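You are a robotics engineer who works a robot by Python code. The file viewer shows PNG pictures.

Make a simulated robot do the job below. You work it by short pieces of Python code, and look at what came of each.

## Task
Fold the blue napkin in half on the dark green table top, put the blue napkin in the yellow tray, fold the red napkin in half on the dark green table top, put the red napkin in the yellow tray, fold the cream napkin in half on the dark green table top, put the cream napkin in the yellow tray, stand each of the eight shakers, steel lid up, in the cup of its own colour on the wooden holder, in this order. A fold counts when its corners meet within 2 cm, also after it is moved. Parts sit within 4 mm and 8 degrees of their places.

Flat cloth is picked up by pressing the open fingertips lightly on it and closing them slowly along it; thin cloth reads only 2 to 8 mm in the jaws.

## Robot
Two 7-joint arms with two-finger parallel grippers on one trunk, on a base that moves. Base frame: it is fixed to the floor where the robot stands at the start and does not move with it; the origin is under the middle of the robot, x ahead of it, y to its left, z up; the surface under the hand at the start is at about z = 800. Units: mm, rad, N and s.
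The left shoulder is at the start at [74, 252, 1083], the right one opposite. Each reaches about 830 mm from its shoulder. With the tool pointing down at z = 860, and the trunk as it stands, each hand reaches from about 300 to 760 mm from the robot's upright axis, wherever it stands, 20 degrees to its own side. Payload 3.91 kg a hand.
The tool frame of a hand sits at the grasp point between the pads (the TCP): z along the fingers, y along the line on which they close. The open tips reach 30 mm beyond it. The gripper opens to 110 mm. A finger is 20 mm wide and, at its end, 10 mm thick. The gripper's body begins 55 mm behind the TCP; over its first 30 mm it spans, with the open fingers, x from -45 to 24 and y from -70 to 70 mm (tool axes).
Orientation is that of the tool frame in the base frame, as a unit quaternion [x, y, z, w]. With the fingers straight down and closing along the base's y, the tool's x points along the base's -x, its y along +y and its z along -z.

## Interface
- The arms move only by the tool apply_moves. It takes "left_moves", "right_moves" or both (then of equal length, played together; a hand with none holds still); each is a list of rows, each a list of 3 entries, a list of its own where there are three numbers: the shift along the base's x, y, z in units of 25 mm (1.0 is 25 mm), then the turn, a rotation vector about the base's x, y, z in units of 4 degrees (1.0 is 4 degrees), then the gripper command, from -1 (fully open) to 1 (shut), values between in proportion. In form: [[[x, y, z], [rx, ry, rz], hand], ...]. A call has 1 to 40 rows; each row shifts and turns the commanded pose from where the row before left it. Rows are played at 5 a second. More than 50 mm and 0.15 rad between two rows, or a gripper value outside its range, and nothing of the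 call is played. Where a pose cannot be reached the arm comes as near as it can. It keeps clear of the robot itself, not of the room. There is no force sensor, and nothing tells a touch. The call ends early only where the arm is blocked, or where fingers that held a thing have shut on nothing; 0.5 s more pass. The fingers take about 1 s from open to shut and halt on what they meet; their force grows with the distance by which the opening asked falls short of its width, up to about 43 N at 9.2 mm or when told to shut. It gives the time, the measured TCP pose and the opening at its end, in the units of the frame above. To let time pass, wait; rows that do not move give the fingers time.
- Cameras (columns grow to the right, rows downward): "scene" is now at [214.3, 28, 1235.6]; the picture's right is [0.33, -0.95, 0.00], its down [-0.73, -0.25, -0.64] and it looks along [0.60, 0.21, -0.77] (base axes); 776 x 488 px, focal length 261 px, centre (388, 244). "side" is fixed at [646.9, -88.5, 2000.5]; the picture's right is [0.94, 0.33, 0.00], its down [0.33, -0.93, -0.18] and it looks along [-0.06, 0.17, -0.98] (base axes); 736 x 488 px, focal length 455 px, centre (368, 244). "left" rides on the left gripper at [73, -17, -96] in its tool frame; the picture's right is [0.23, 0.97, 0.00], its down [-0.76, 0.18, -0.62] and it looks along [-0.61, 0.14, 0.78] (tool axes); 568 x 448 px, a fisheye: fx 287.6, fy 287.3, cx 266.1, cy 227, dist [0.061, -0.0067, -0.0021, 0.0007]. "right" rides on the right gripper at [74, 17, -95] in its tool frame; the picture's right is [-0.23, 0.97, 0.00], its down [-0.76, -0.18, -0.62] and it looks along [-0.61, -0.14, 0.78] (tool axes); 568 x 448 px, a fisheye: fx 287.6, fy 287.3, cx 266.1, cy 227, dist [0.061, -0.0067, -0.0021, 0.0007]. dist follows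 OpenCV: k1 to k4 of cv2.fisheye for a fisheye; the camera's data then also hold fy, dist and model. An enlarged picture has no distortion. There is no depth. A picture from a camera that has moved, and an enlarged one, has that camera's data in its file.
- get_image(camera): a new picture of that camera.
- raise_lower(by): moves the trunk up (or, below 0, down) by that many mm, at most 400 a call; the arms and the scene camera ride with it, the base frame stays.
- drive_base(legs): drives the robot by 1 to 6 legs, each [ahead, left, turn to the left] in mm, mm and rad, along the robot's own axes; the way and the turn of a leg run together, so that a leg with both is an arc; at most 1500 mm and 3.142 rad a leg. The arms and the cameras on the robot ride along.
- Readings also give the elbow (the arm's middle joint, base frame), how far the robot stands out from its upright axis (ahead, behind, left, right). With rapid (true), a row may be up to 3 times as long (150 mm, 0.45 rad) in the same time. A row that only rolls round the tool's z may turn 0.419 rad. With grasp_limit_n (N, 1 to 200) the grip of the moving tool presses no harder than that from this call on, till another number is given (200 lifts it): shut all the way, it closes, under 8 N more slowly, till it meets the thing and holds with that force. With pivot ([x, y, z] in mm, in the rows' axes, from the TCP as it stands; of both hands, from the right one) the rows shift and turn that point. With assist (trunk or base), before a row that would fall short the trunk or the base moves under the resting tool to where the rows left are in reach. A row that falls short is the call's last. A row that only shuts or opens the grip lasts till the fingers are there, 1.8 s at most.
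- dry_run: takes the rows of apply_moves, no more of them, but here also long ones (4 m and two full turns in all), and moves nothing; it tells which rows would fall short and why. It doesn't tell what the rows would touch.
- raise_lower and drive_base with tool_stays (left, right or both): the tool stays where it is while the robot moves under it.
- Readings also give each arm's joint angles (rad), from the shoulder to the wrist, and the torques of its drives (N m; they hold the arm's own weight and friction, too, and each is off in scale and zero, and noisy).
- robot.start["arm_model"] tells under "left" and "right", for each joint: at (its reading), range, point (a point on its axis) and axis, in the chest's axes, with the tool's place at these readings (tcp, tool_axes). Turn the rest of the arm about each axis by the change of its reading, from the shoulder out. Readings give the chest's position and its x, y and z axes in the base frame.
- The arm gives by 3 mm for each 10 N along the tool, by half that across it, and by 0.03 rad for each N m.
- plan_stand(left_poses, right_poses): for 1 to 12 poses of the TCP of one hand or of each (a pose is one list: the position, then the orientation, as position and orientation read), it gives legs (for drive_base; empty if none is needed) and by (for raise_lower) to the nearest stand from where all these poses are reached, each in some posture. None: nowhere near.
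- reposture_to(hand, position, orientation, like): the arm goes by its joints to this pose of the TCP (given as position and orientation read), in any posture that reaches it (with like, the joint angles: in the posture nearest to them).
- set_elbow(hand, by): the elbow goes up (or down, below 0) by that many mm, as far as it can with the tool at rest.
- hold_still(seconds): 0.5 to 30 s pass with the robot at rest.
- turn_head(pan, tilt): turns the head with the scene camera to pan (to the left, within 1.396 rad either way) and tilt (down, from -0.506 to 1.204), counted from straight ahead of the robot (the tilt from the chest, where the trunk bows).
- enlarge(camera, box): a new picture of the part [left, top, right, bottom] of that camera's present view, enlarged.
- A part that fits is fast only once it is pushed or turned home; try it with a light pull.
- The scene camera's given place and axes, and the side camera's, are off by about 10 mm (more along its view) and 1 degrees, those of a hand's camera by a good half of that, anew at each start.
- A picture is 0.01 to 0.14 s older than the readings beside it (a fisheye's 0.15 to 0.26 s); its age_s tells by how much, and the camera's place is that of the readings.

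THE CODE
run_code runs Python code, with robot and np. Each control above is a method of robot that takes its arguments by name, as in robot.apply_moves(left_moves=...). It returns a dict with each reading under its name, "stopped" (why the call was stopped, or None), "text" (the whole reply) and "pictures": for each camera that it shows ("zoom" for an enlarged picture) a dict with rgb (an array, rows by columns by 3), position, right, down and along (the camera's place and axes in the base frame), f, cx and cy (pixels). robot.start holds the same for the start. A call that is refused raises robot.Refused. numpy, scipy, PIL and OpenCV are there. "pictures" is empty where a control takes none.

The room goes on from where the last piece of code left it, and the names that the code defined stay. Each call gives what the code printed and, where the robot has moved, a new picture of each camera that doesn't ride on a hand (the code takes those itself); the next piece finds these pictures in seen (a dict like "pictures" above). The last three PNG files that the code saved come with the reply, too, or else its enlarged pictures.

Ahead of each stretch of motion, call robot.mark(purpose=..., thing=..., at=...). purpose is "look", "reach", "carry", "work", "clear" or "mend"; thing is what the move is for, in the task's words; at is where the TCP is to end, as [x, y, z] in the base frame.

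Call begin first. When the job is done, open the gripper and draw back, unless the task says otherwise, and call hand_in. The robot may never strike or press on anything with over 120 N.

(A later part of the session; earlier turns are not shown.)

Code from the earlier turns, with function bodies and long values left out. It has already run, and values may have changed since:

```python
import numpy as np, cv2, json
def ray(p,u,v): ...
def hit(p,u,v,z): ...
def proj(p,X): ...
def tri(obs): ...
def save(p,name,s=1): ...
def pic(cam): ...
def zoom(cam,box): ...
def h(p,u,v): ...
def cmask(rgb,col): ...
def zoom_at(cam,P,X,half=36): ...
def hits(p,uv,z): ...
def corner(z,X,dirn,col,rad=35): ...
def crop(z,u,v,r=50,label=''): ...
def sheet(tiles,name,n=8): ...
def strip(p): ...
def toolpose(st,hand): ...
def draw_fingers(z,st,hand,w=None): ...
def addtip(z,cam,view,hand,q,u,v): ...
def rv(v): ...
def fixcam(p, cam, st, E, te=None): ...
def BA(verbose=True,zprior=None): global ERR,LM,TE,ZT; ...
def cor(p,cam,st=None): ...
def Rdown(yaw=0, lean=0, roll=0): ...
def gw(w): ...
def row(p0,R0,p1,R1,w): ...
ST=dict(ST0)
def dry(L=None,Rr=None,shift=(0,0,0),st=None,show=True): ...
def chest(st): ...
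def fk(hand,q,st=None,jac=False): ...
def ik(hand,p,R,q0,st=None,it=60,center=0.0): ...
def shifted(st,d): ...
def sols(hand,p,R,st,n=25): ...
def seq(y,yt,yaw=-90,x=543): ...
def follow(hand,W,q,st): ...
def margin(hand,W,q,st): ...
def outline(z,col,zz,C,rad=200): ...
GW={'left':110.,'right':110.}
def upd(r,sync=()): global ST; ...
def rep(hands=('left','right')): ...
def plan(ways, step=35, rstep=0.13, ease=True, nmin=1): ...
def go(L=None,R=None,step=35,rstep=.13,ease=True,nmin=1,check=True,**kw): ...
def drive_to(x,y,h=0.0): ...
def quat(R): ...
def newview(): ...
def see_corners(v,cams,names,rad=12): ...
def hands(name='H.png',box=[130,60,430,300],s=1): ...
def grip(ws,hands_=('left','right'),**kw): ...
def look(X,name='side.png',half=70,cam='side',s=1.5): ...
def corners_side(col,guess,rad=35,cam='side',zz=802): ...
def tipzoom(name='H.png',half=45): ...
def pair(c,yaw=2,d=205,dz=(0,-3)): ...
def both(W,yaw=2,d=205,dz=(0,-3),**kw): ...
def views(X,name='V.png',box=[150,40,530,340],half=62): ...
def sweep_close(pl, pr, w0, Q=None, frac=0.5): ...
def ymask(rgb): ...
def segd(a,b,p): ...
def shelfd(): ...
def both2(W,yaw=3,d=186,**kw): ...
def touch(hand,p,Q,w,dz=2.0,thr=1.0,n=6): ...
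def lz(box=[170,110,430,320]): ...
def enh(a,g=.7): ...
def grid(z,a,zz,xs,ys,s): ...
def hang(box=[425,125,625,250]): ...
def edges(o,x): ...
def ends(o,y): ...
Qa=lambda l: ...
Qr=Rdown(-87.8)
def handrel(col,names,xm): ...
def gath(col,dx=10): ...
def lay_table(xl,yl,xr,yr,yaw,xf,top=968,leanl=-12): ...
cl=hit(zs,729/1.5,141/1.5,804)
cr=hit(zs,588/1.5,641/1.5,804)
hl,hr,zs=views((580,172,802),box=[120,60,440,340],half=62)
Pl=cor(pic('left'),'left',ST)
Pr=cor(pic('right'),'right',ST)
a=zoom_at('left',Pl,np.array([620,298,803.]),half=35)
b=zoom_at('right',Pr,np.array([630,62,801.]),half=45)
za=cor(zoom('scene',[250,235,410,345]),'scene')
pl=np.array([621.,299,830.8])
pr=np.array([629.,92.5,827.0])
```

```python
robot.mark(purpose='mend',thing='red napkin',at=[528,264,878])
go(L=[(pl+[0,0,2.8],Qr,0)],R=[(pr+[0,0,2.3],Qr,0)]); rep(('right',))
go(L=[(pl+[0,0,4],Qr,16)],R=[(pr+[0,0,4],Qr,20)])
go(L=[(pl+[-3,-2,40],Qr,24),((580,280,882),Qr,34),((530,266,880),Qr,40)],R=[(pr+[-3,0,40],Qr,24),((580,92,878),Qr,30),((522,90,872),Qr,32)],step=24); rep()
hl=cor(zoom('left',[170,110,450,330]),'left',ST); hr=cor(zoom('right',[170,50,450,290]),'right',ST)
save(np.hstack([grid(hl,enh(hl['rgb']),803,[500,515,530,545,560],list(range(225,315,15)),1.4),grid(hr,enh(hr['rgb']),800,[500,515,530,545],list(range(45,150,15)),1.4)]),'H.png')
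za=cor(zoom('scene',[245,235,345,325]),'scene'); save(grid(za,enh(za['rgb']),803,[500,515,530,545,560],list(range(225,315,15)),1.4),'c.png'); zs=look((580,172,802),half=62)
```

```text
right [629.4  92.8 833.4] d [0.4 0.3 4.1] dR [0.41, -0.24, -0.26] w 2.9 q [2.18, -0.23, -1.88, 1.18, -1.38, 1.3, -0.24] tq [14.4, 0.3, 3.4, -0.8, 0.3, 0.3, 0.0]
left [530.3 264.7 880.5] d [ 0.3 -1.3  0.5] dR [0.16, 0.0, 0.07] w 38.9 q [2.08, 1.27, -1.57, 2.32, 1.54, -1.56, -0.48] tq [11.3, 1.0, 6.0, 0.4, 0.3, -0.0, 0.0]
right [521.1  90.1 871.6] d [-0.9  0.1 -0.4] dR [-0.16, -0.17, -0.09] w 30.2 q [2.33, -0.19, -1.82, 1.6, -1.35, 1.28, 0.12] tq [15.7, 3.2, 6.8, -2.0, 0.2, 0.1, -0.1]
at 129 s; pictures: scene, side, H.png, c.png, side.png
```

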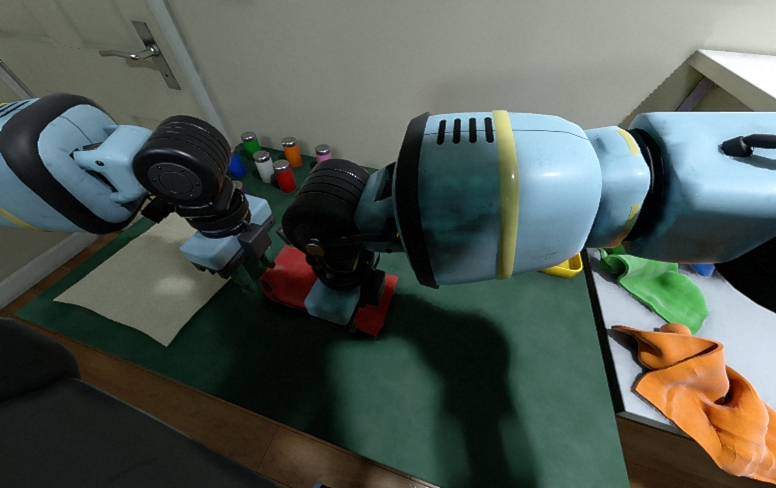

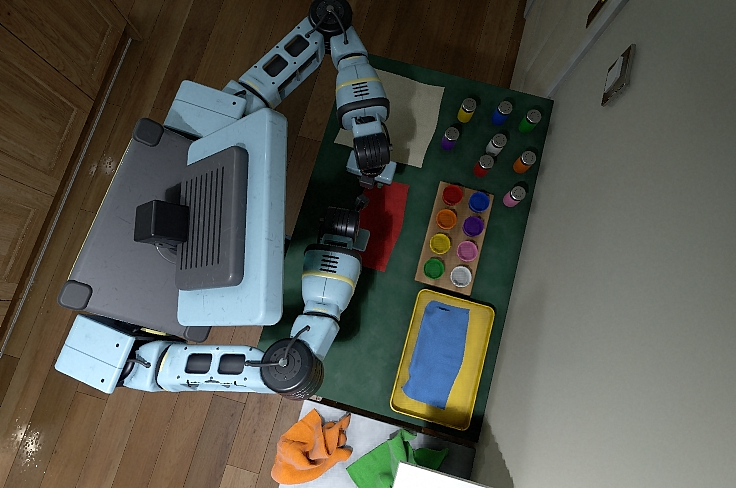

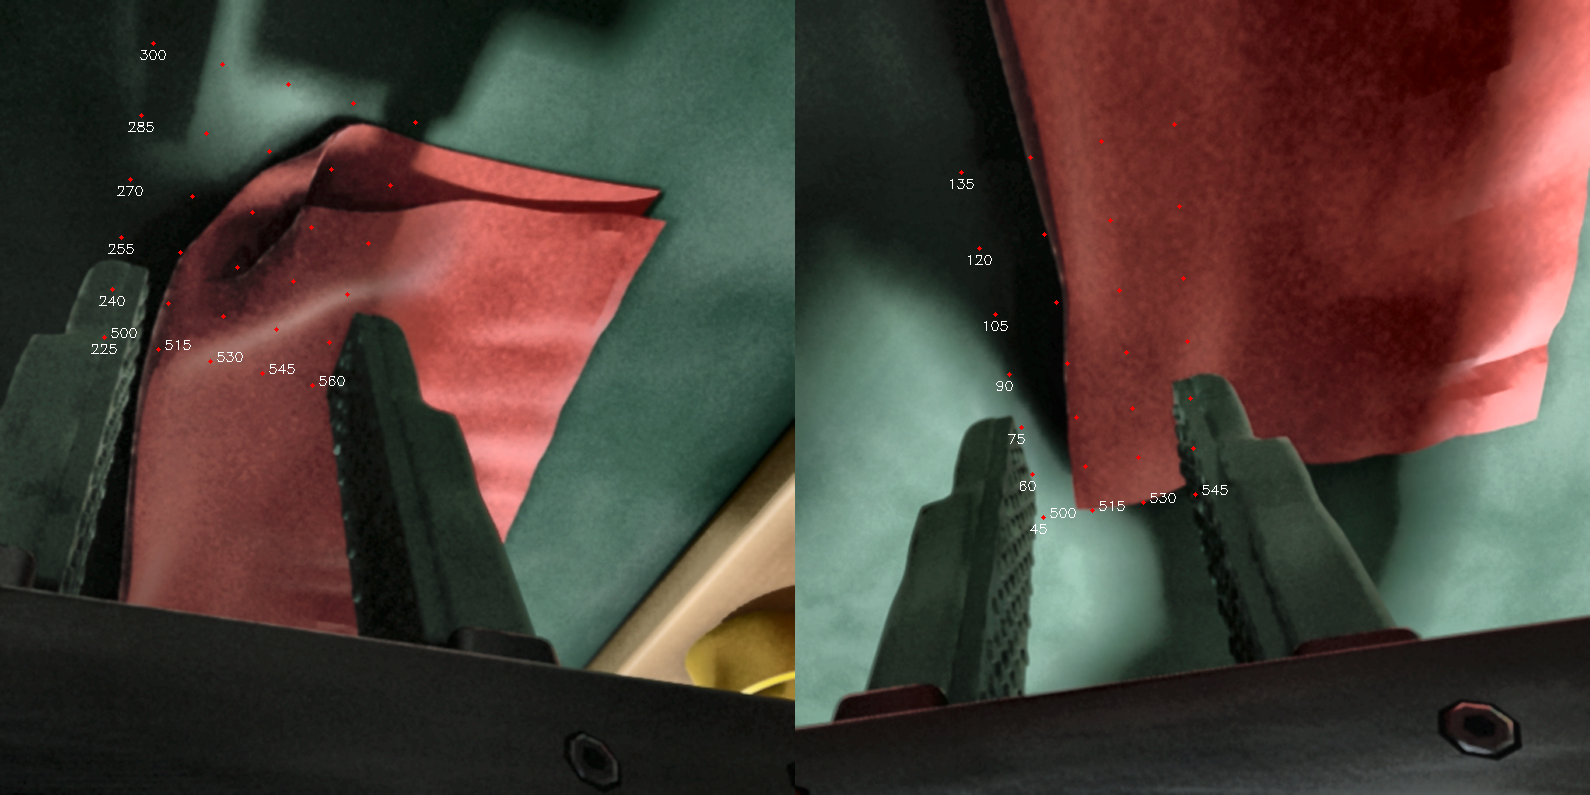

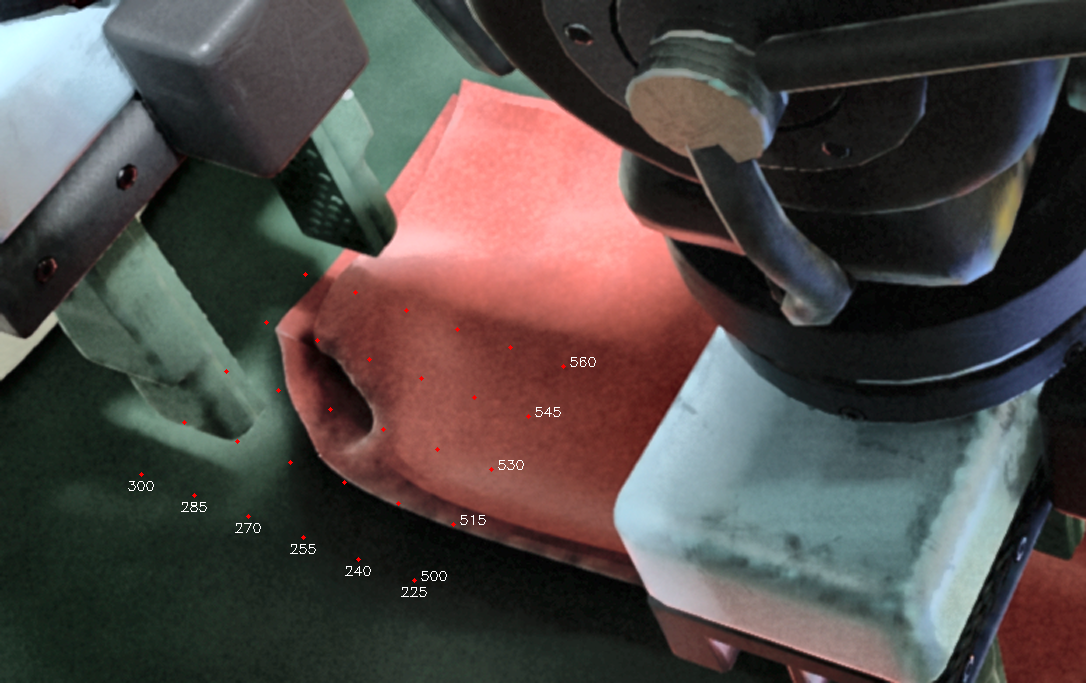

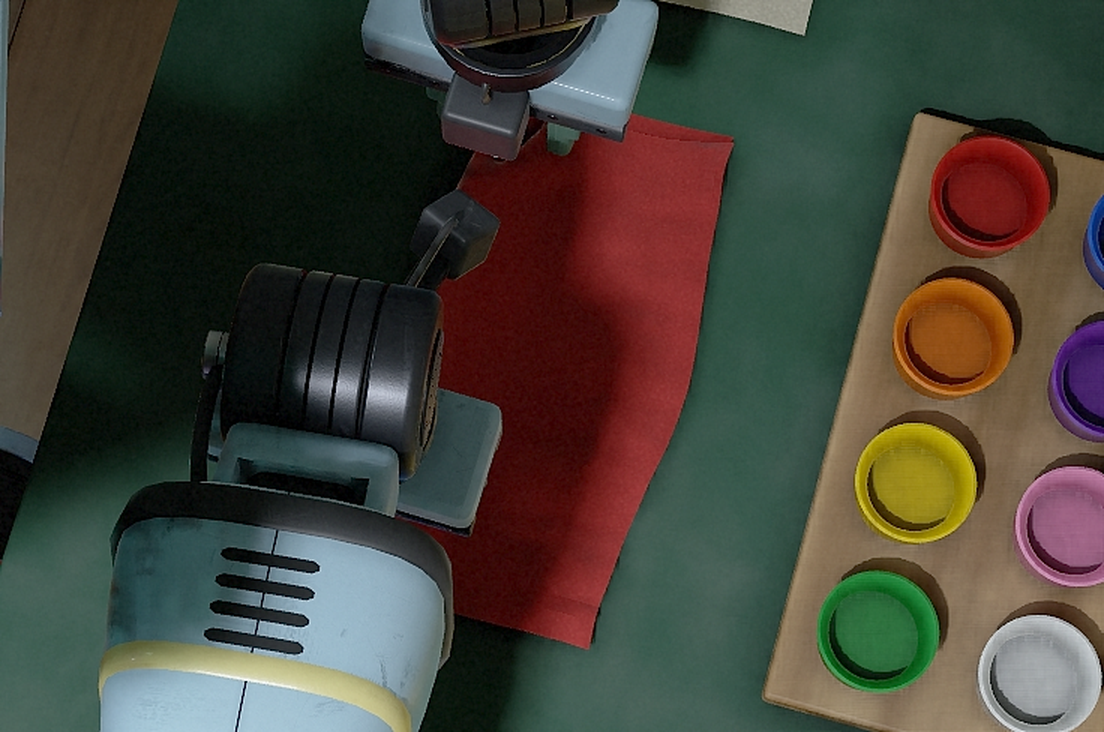

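```python
robot.mark(purpose='reach',thing='red napkin',at=[523,259,837])
pl=np.array([523.,259,837]); pr=np.array([517.5,85,833.3])
go(L=[(pl+[0,0,18],Qr,32),(pl,Qr,32)],R=[(pr+[0,0,18],Qr,26),(pr,Qr,26)],step=10)
def close2(wl,wr,n=4):
    L=[[[0,0,0],[0,0,0],gw(w)] for w in list(np.linspace(wl,12,n+1)[1:])+[0]]; R=[[[0,0,0],[0,0,0],gw(w)] for w in list(np.linspace(wr,12,n+1)[1:])+[0]]
    upd(robot.apply_moves(left_moves=L,right_moves=R)); GW['left']=GW['right']=0
close2(32,26); rep(); tipzoom('H.png',half=70); zs=look((580,172,802),half=62)
```

```text
left [523.3 258.3 837.3] d [ 0.3 -0.7  0.3] dR [0.16, 0.17, 0.07] w 3.4 q [1.97, 1.25, -1.62, 2.33, 1.42, -1.48, -0.45] tq [11.5, 2.8, 5.7, 0.8, -0.0, -0.0, 0.1]
right [517.2  85.3 833.9] d [-0.3  0.3  0.6] dR [-0.16, -0.33, -0.26] w 1.9 q [2.28, -0.2, -1.89, 1.62, -1.42, 1.22, 0.16] tq [14.4, 1.8, 6.0, -0.6, 0.5, 0.1, -0.0]
at 142 s; pictures: scene, side, H.png, side.png
```

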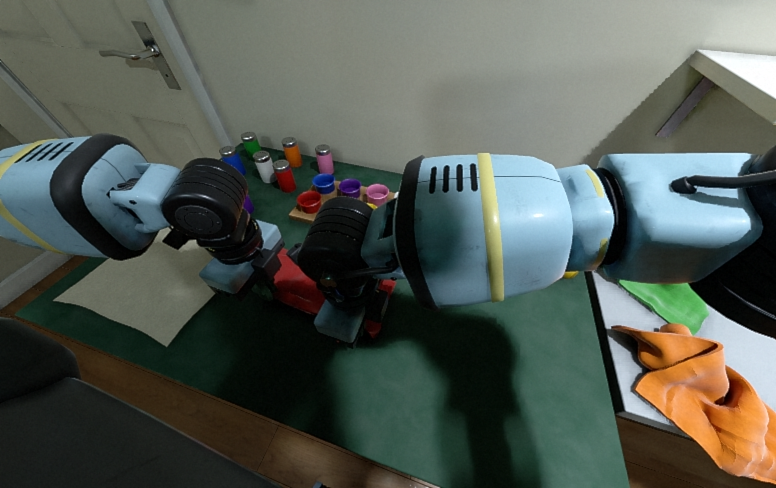

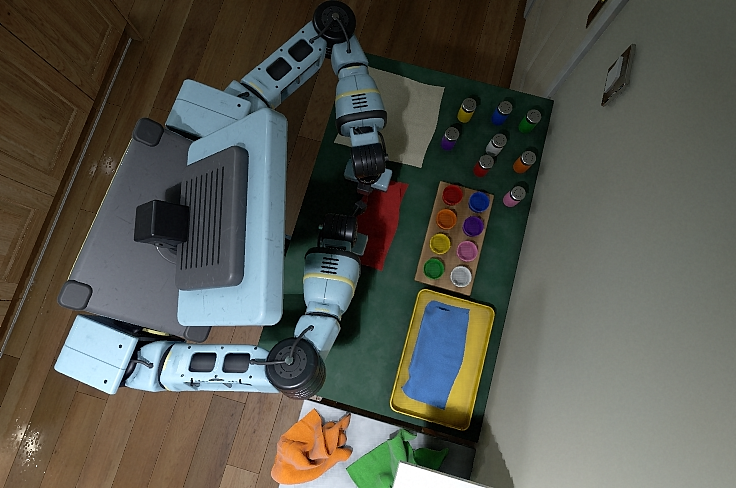

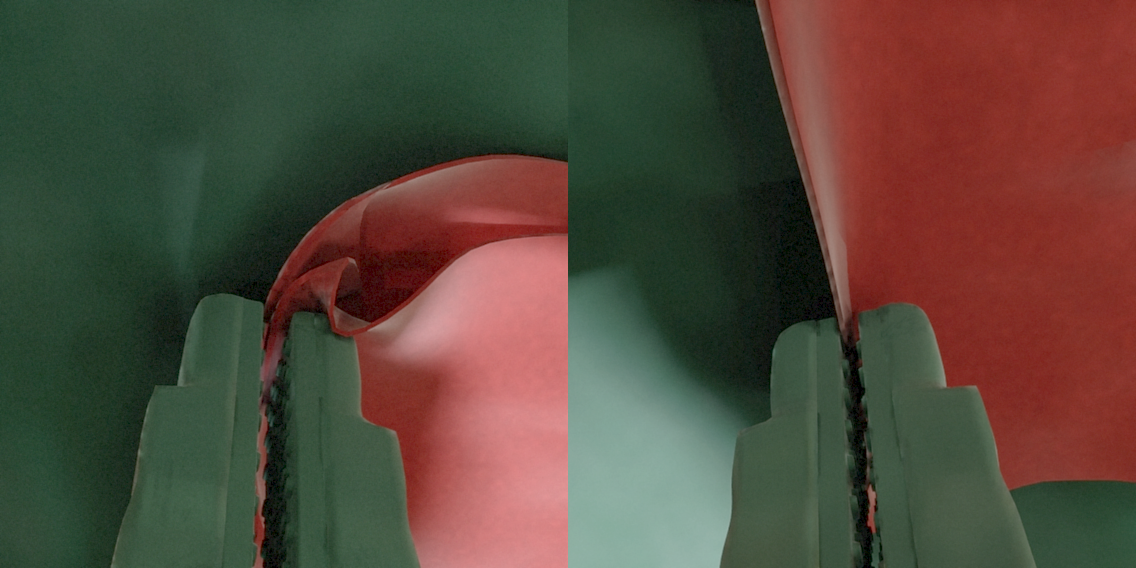

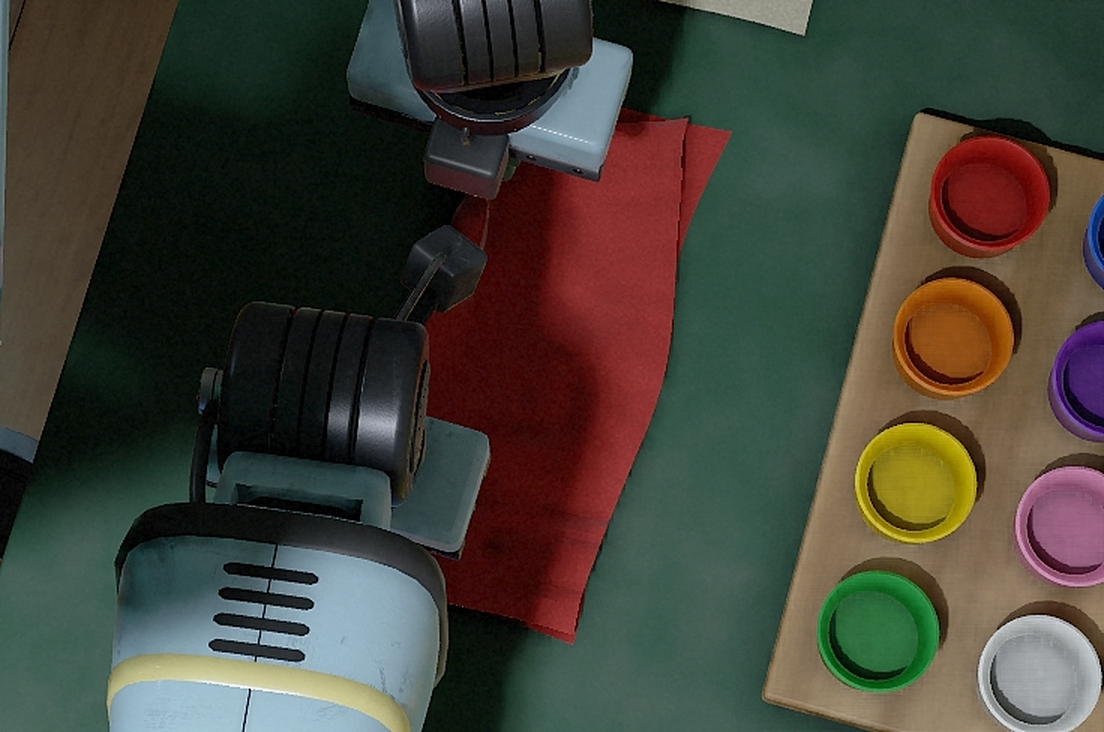

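```python
robot.mark(purpose='carry',thing='red napkin',at=[795,-10,850])
both2([((526,172),862,858,0,0),((582,160),938,934,8,0),((660,85),1002,998,17,0),((780,-55),1002,998,27,0),((880,-96),978,974,32,0)],yaw=2.6,d=174.5,step=24); rep(); shelfd()
Lc,Rc,zsc=hang(); zs=look((860,-105,880),half=70)
```

```text
left [876.5  -9.1 978. ] d [ 0.5 -0.3  0. ] dR [-0.13, 0.05, -0.19] w 1.9 q [2.19, 0.09, -1.53, 0.96, 1.18, -1.3, -0.62] tq [24.1, 3.0, 5.6, -0.1, -0.5, 0.1, 0.1]
right [ 883.4 -182.3  974.1] d [-0.6  0.9  0.1] dR [-0.12, 0.15, 0.06] w 1.7 q [2.36, 0.31, -1.89, 1.12, -1.67, 1.08, -0.74] tq [22.6, 2.1, 5.5, -3.0, -0.6, -0.2, 0.0]
elbow [ 540.6 -371.1 1157.8] shelf dist 84.2740702554479
at 150 s; pictures: scene, side, H.png, c.png, side.png
```

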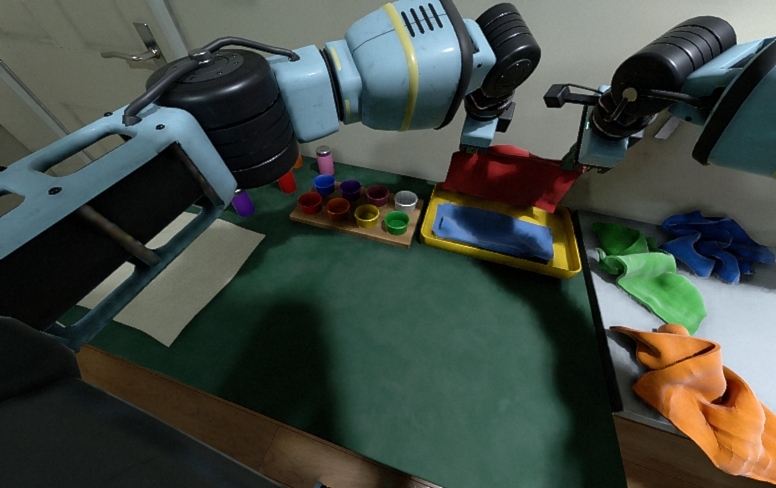

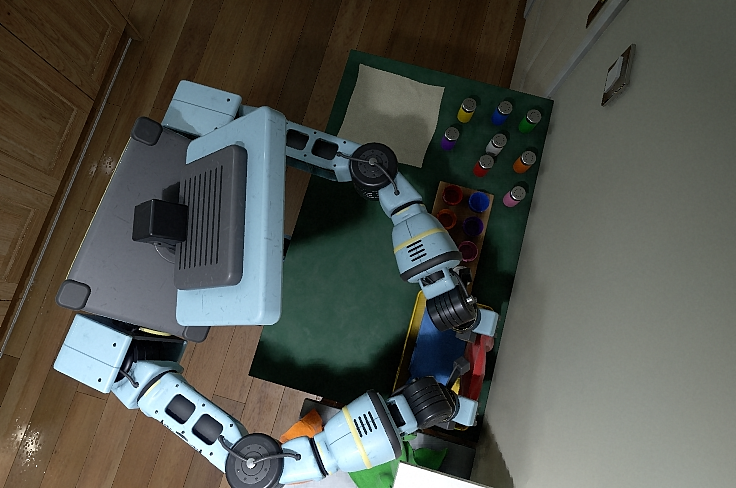

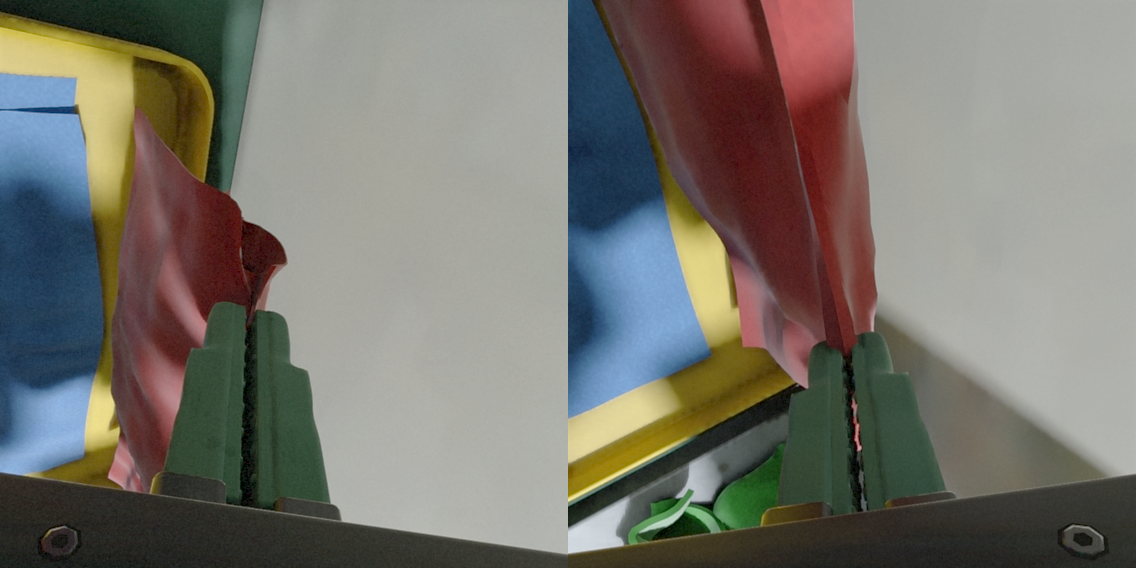

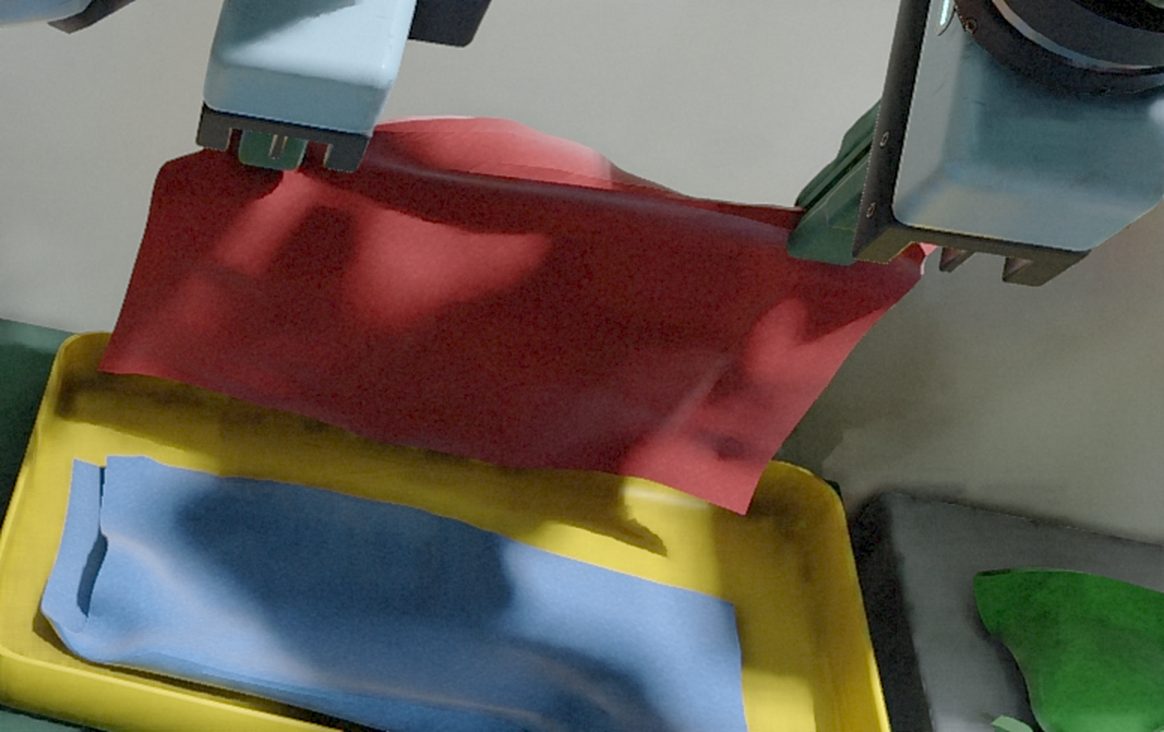

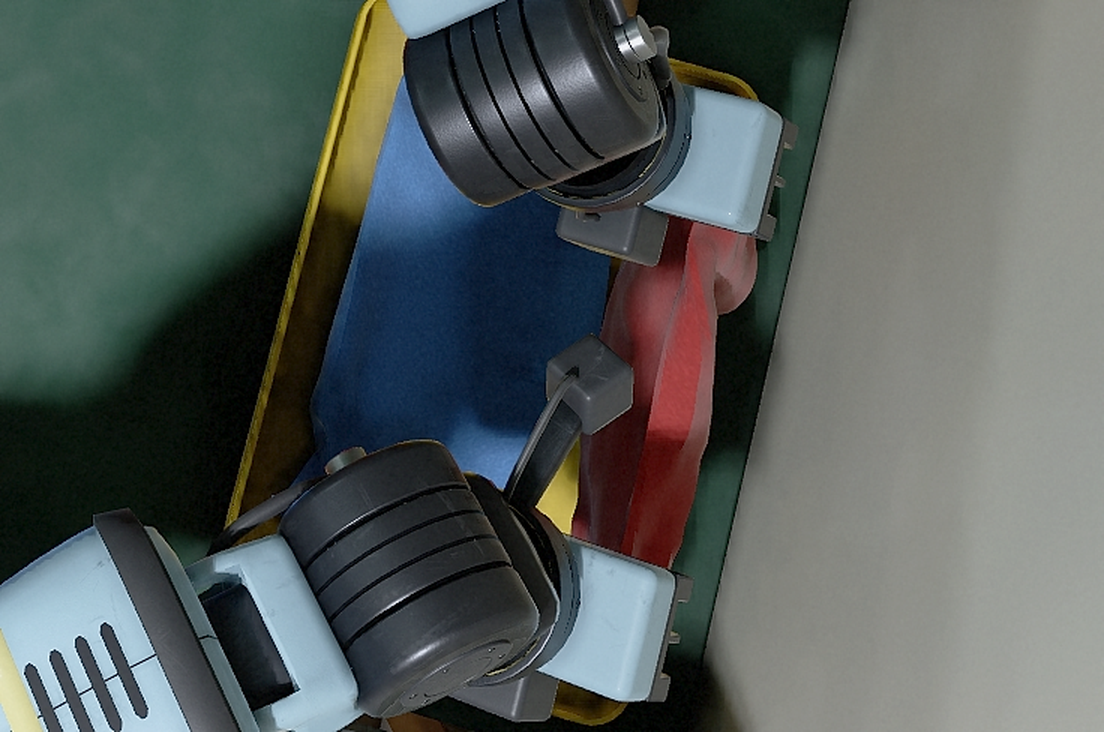

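```python
print('near L',tri([(Lc,136,106),(zsc,98/1.5,371/1.5)]),'near R',tri([(Rc,742-568,346),(zsc,746/1.5,514/1.5)]))
for hnd in('left','right'):
    t,R=toolpose(ST,hnd); print(hnd,'tip',t+R@[0,0,30])
print('blue',tri([(Lc,77,78),(zsc,73/1.5,459/1.5)]),tri([(Lc,79,113),(zsc,107/1.5,457/1.5)]),tri([(Rc,712-568,356),(zsc,735/1.5,603/1.5)]))
```

```text
near L (array([892. ,  31.3, 838.5]), [2.7, 2.7]) near R (array([ 896.1, -212.4,  838. ]), [0.8, 0.8])
left tip [892.4  -9.2 952.5]
right tip [ 899.2 -182.3  948.6]
blue (array([877.3,  32. , 803. ]), [3.0, 3.0]) (array([877.1,  18.9, 808.6]), [2.6, 2.6]) (array([ 884.1, -223.9,  805.7]), [0.0, 0.0])
at 150 s; pictures: none, as the robot has not moved
```

```python
both2([((888,-99),950,945,32,0),((843,-100),900,896,21,0),((798,-101),852,848,-3,0)],yaw=2.6,d=174.5,step=12); rep(); shelfd()
hl,hr,zs=views((830,-105,805),box=[190,60,530,340],half=70)
```

```text
left [794.6 -14.8 851.8] d [ 0.6 -1.  -0.2] dR [-0.16, -0.0, -0.24] w 1.9 q [1.99, -0.04, -1.44, 0.68, 1.43, -1.6, -0.82] tq [23.3, 0.5, 3.5, 1.2, 0.0, -0.1, 0.1]
right [ 801.5 -187.7  848.4] d [-0.5  0.5  0.4] dR [0.17, 0.0, -0.01] w 1.9 q [2.14, 0.24, -1.84, 0.92, -1.35, 1.43, -0.97] tq [22.2, 0.5, 4.5, -2.0, -0.1, 0.1, -0.1]
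elbow [ 553.2 -349.  1088.7] shelf dist 79.94778324034586
at 153 s; pictures: scene, side, H.png, side.png
```

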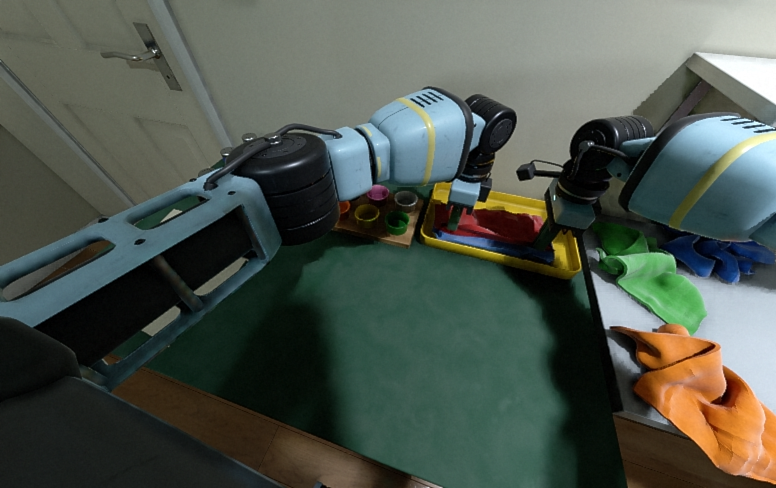

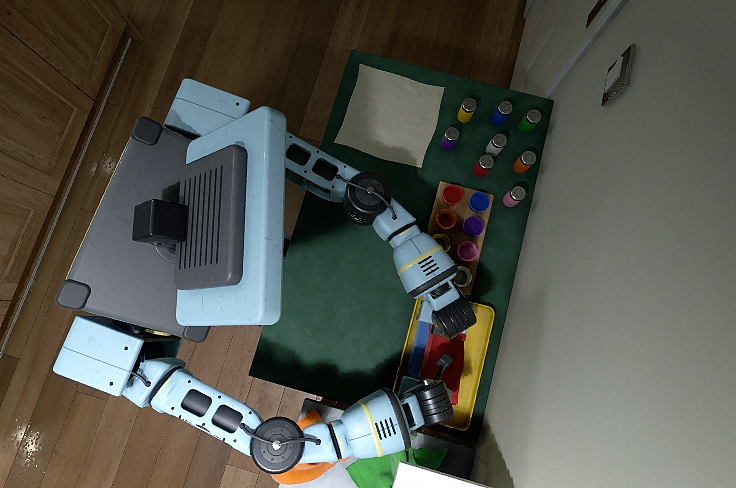

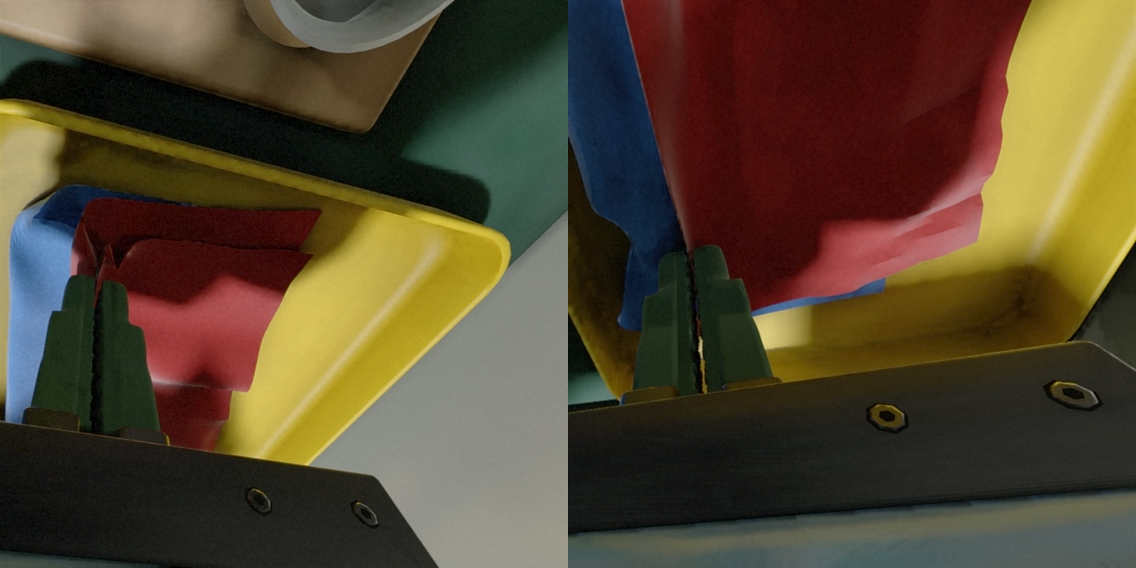

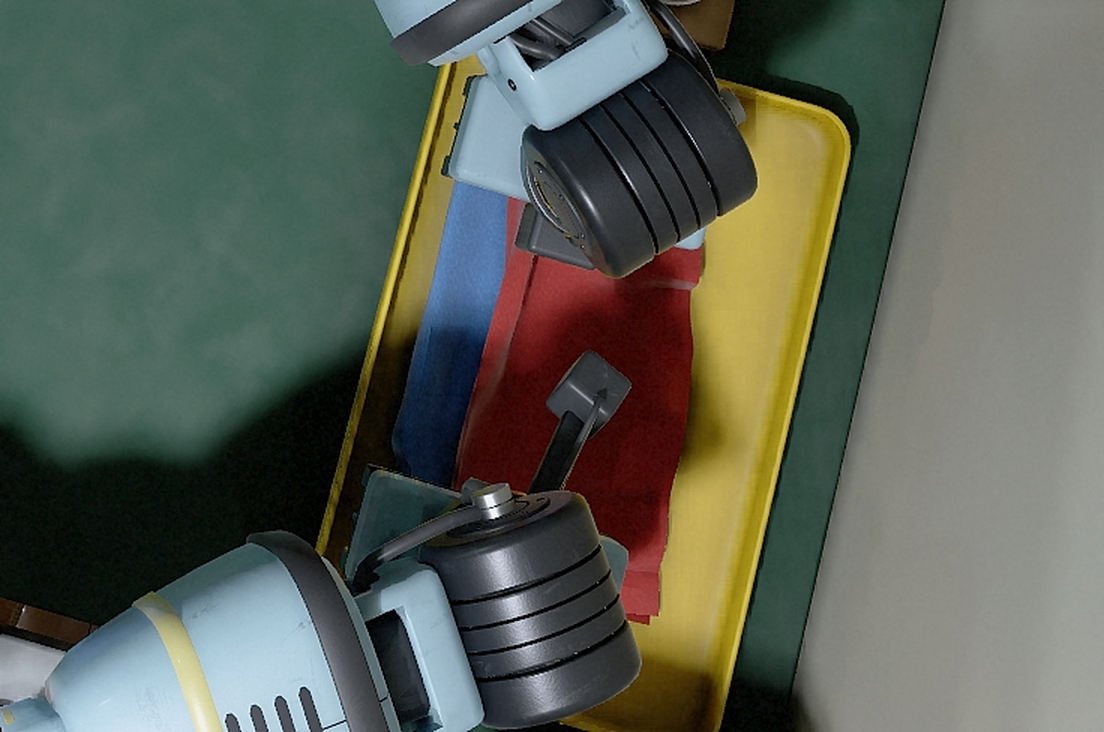

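```python
robot.mark(purpose='clear',thing='red napkin',at=[790,-14,895])
grip([18])
both2([((798,-101),872,868,1,18),((792,-99),896,892,8,22)],yaw=2.6,d=174.5,step=14); rep(); shelfd()
hl,hr,zs=views((830,-105,805),box=[190,60,530,340],half=70)
```

```text
left [789.4 -12.  895.9] d [ 1.4 -0.2 -0.1] dR [-0.06, -0.03, -0.09] w 20.9 q [2.08, 0.13, -1.51, 1.07, 1.4, -1.52, -0.59] tq [22.9, 0.3, 6.2, 0.7, 0.1, 0.1, 0.0]
right [ 796.2 -185.9  892.6] d [0.2 0.3 0.6] dR [0.01, 0.21, 0.0] w 20.9 q [2.29, 0.36, -1.89, 1.23, -1.43, 1.3, -0.77] tq [21.1, 0.1, 6.6, -2.3, 0.1, 0.1, -0.1]
elbow [ 541.9 -387.4 1129.3] shelf dist 82.77211774937206
at 155 s; pictures: scene, side, H.png, side.png
```

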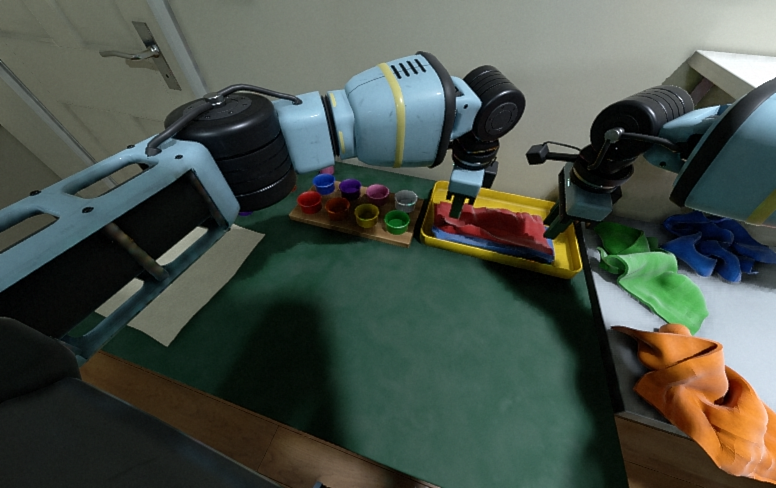

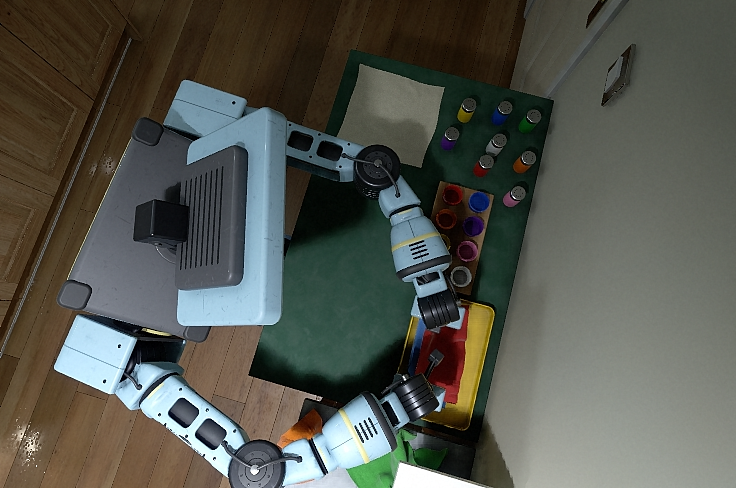

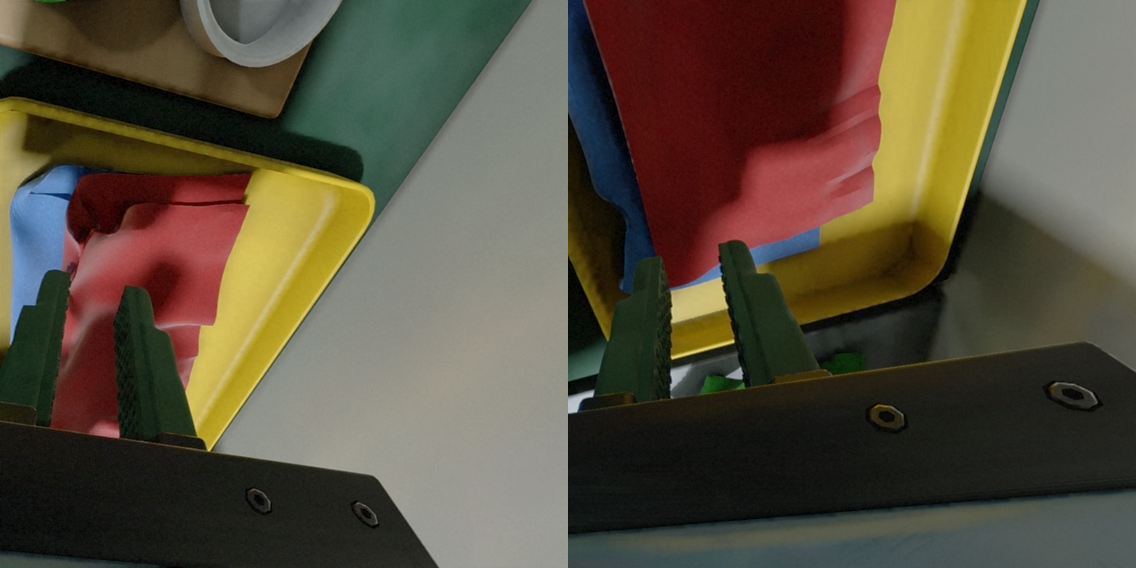

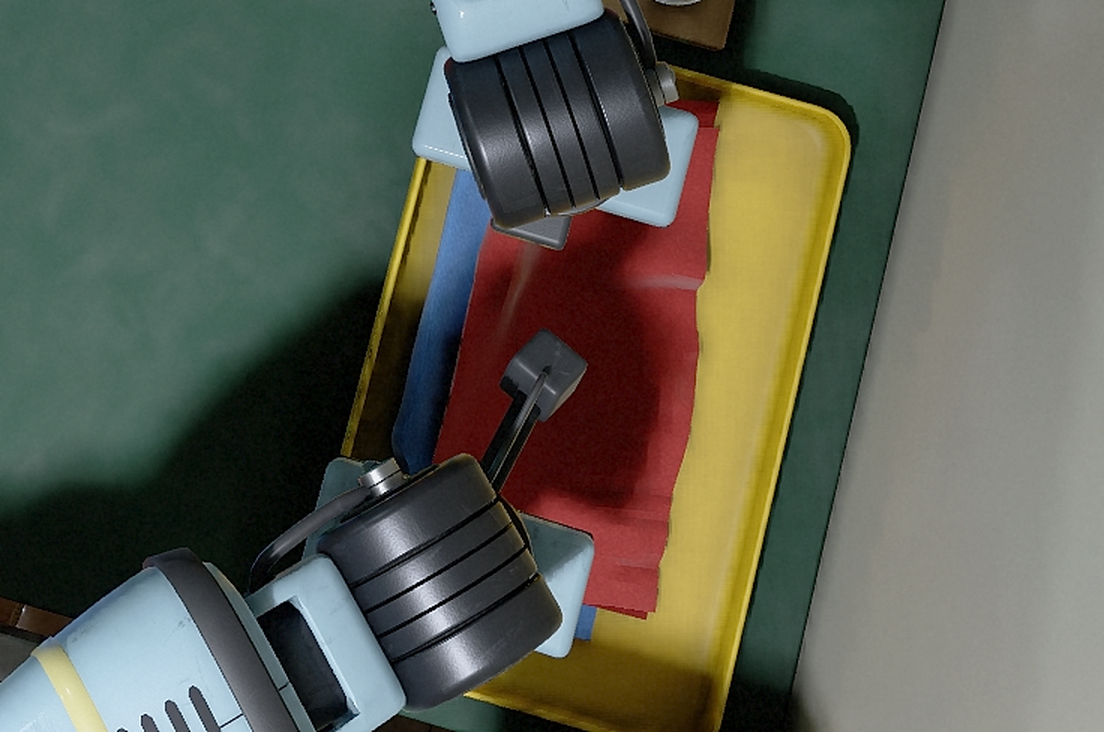

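```python
a=tri([(zs,718/1.5,101/1.5),(hl,251,173)]); b=tri([(zs,717/1.5,127/1.5),(hl,249,206)]); print(a,b,np.linalg.norm(a[0]-b[0]))
print(tri([(zs,655/1.5,613/1.5),(hr,873-568,203)]),hit(zs,646/1.5,617/1.5,810),'blue R',tri([(zs,591/1.5,639/1.5),(hr,820-568,247)]))
robot.mark(purpose='reach',thing='cream napkin',at=[510,568,900])
go(L=[((750,25,925),Rdown(-87.5,4),30),((620,200,915),Qr,46),((546,265,900),Qr,46)],R=[((755,-150,922),Rdown(-87.5,4),30),((625,15,912),Qr,46),((551,80,897),Qr,46)],step=38)
zs=look((830,-105,805),half=62); ZTRAY1=zs
drive_to(115,260); rep()
za=cor(pic('scene'),'scene'); z=zoom_at('scene',za,np.array([830,-100,810.]),half=60); save(enh(z['rgb']),'c.png',1.5)
```

```text
(array([867.6,  42. , 812.3]), [0.2, 0.2]) (array([868.8,  28.9, 822.4]), [0.0, 0.0]) 16.606215085411616
(array([ 907.3, -197.7,  811. ]), [0.4, 0.4]) [ 904.3 -200.5  810. ] blue R (array([ 882.9, -219. ,  806.8]), [0.5, 0.5])
base [112.3, 249.4, 0.002] [170.4, 250.1, 1093.5]
left [510.5 559.9 899.8] d [0. 0. 0.] dR [0.0, 0.0, 0.0] w 45.8 q [1.99, 1.23, -1.42, 2.26, 1.57, -1.63, -0.51] tq [12.4, 2.1, 6.1, 0.3, 0.2, 0.0, 0.1]
right [515.1 375.7 896.8] d [0. 0. 0.] dR [0.0, 0.0, 0.0] w 45.8 q [2.35, -0.14, -1.79, 1.55, -1.32, 1.32, 0.03] tq [16.3, 3.6, 7.0, -1.9, 0.1, 0.0, -0.1]
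at 162 s; pictures: scene, side, side.png, c.png
```

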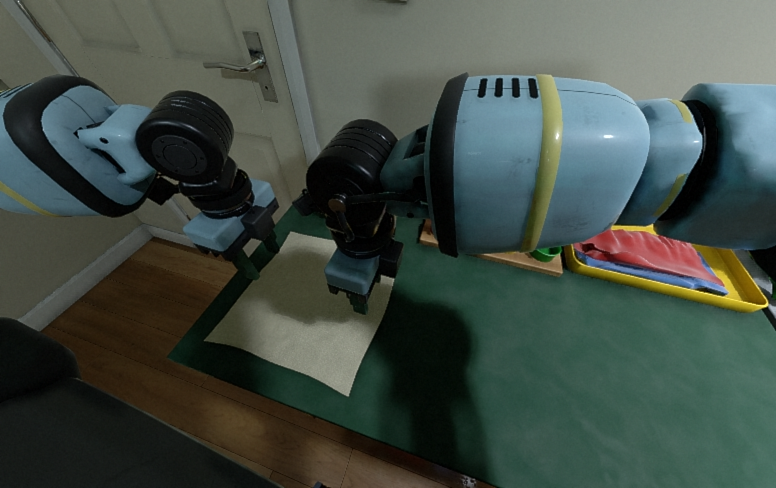

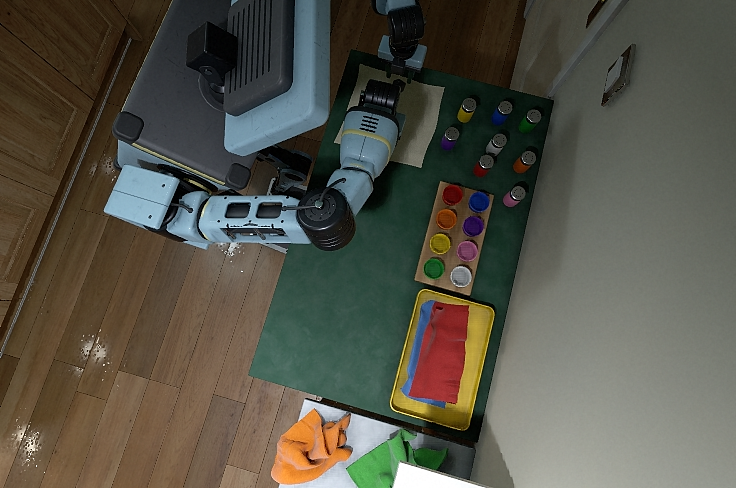

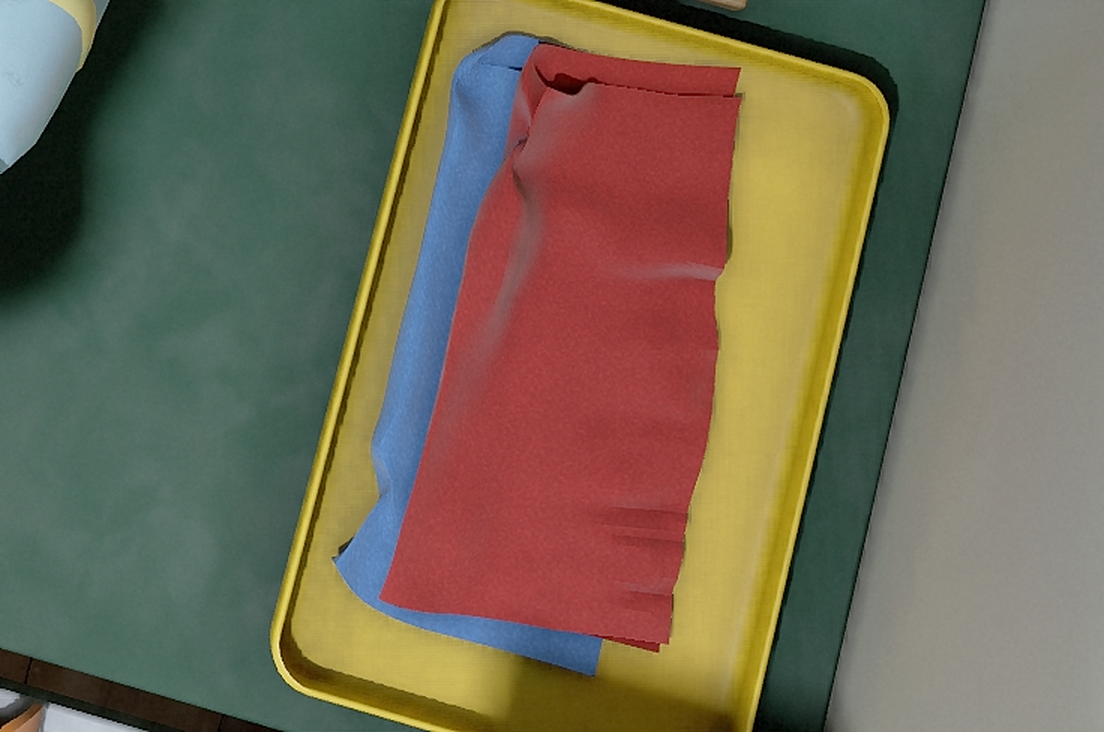

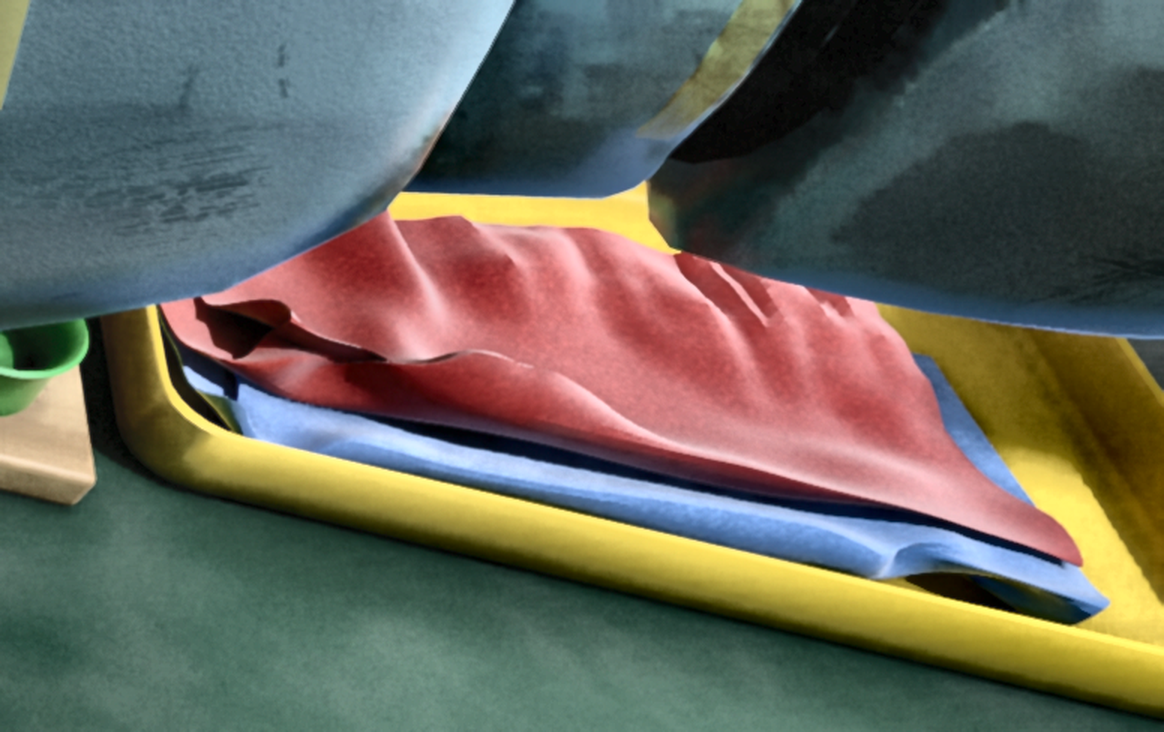

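```python
o=handrel('c',{'left':['cNL','cFL'],'right':['cNR','cFR']},510)
off={hnd:np.mean([o[hnd][k]-LM[k] for k in o[hnd]],0)*[1,1,0] for hnd in o}; print(off)
pl=np.array([510.1,568.5,830.6])+off['left']; pr=np.array([515.5,383.5,826.8])+off['right']
robot.mark(purpose='reach',thing='cream napkin',at=[float(a) for a in pl])
go(L=[(pl+[0,0,32],Qr,46),(pl+[0,0,8],Qr,46),(pl,Qr,46)],R=[(pr+[0,0,32],Qr,46),(pr+[0,0,8],Qr,46),(pr,Qr,46)],step=12); rep()
```

```text
left cNL [382.4 599. ] minus fit [ 2.  -1.8]
left cFL [633.8 607.4] minus fit [2.8 0.1]
right cNR [389.1 351.7] minus fit [-0.6 -0.6]
right cFR [639.  359.7] minus fit [-1.   0.5]
{'left': array([ 2.4, -0.9,  0. ]), 'right': array([-0.8, -0.1, -0. ])}
left [512.  568.7 833. ] d [-0.5  1.1  2.4] dR [-0.24, -0.09, 0.23] w 45.8 q [1.85, 1.24, -1.48, 2.23, 1.41, -1.49, -0.54] tq [10.8, 3.0, 4.8, 0.8, 0.2, 0.1, 0.1]
right [514.4 384.3 829.2] d [-0.3  0.9  2.4] dR [0.08, -0.08, -0.09] w 45.6 q [2.24, -0.19, -1.89, 1.5, -1.42, 1.24, 0.04] tq [14.0, 1.3, 5.7, -1.1, 0.1, 0.0, -0.0]
at 164 s; pictures: scene, side, 503_zoom.png, 505_zoom.png, 506_zoom.png
```

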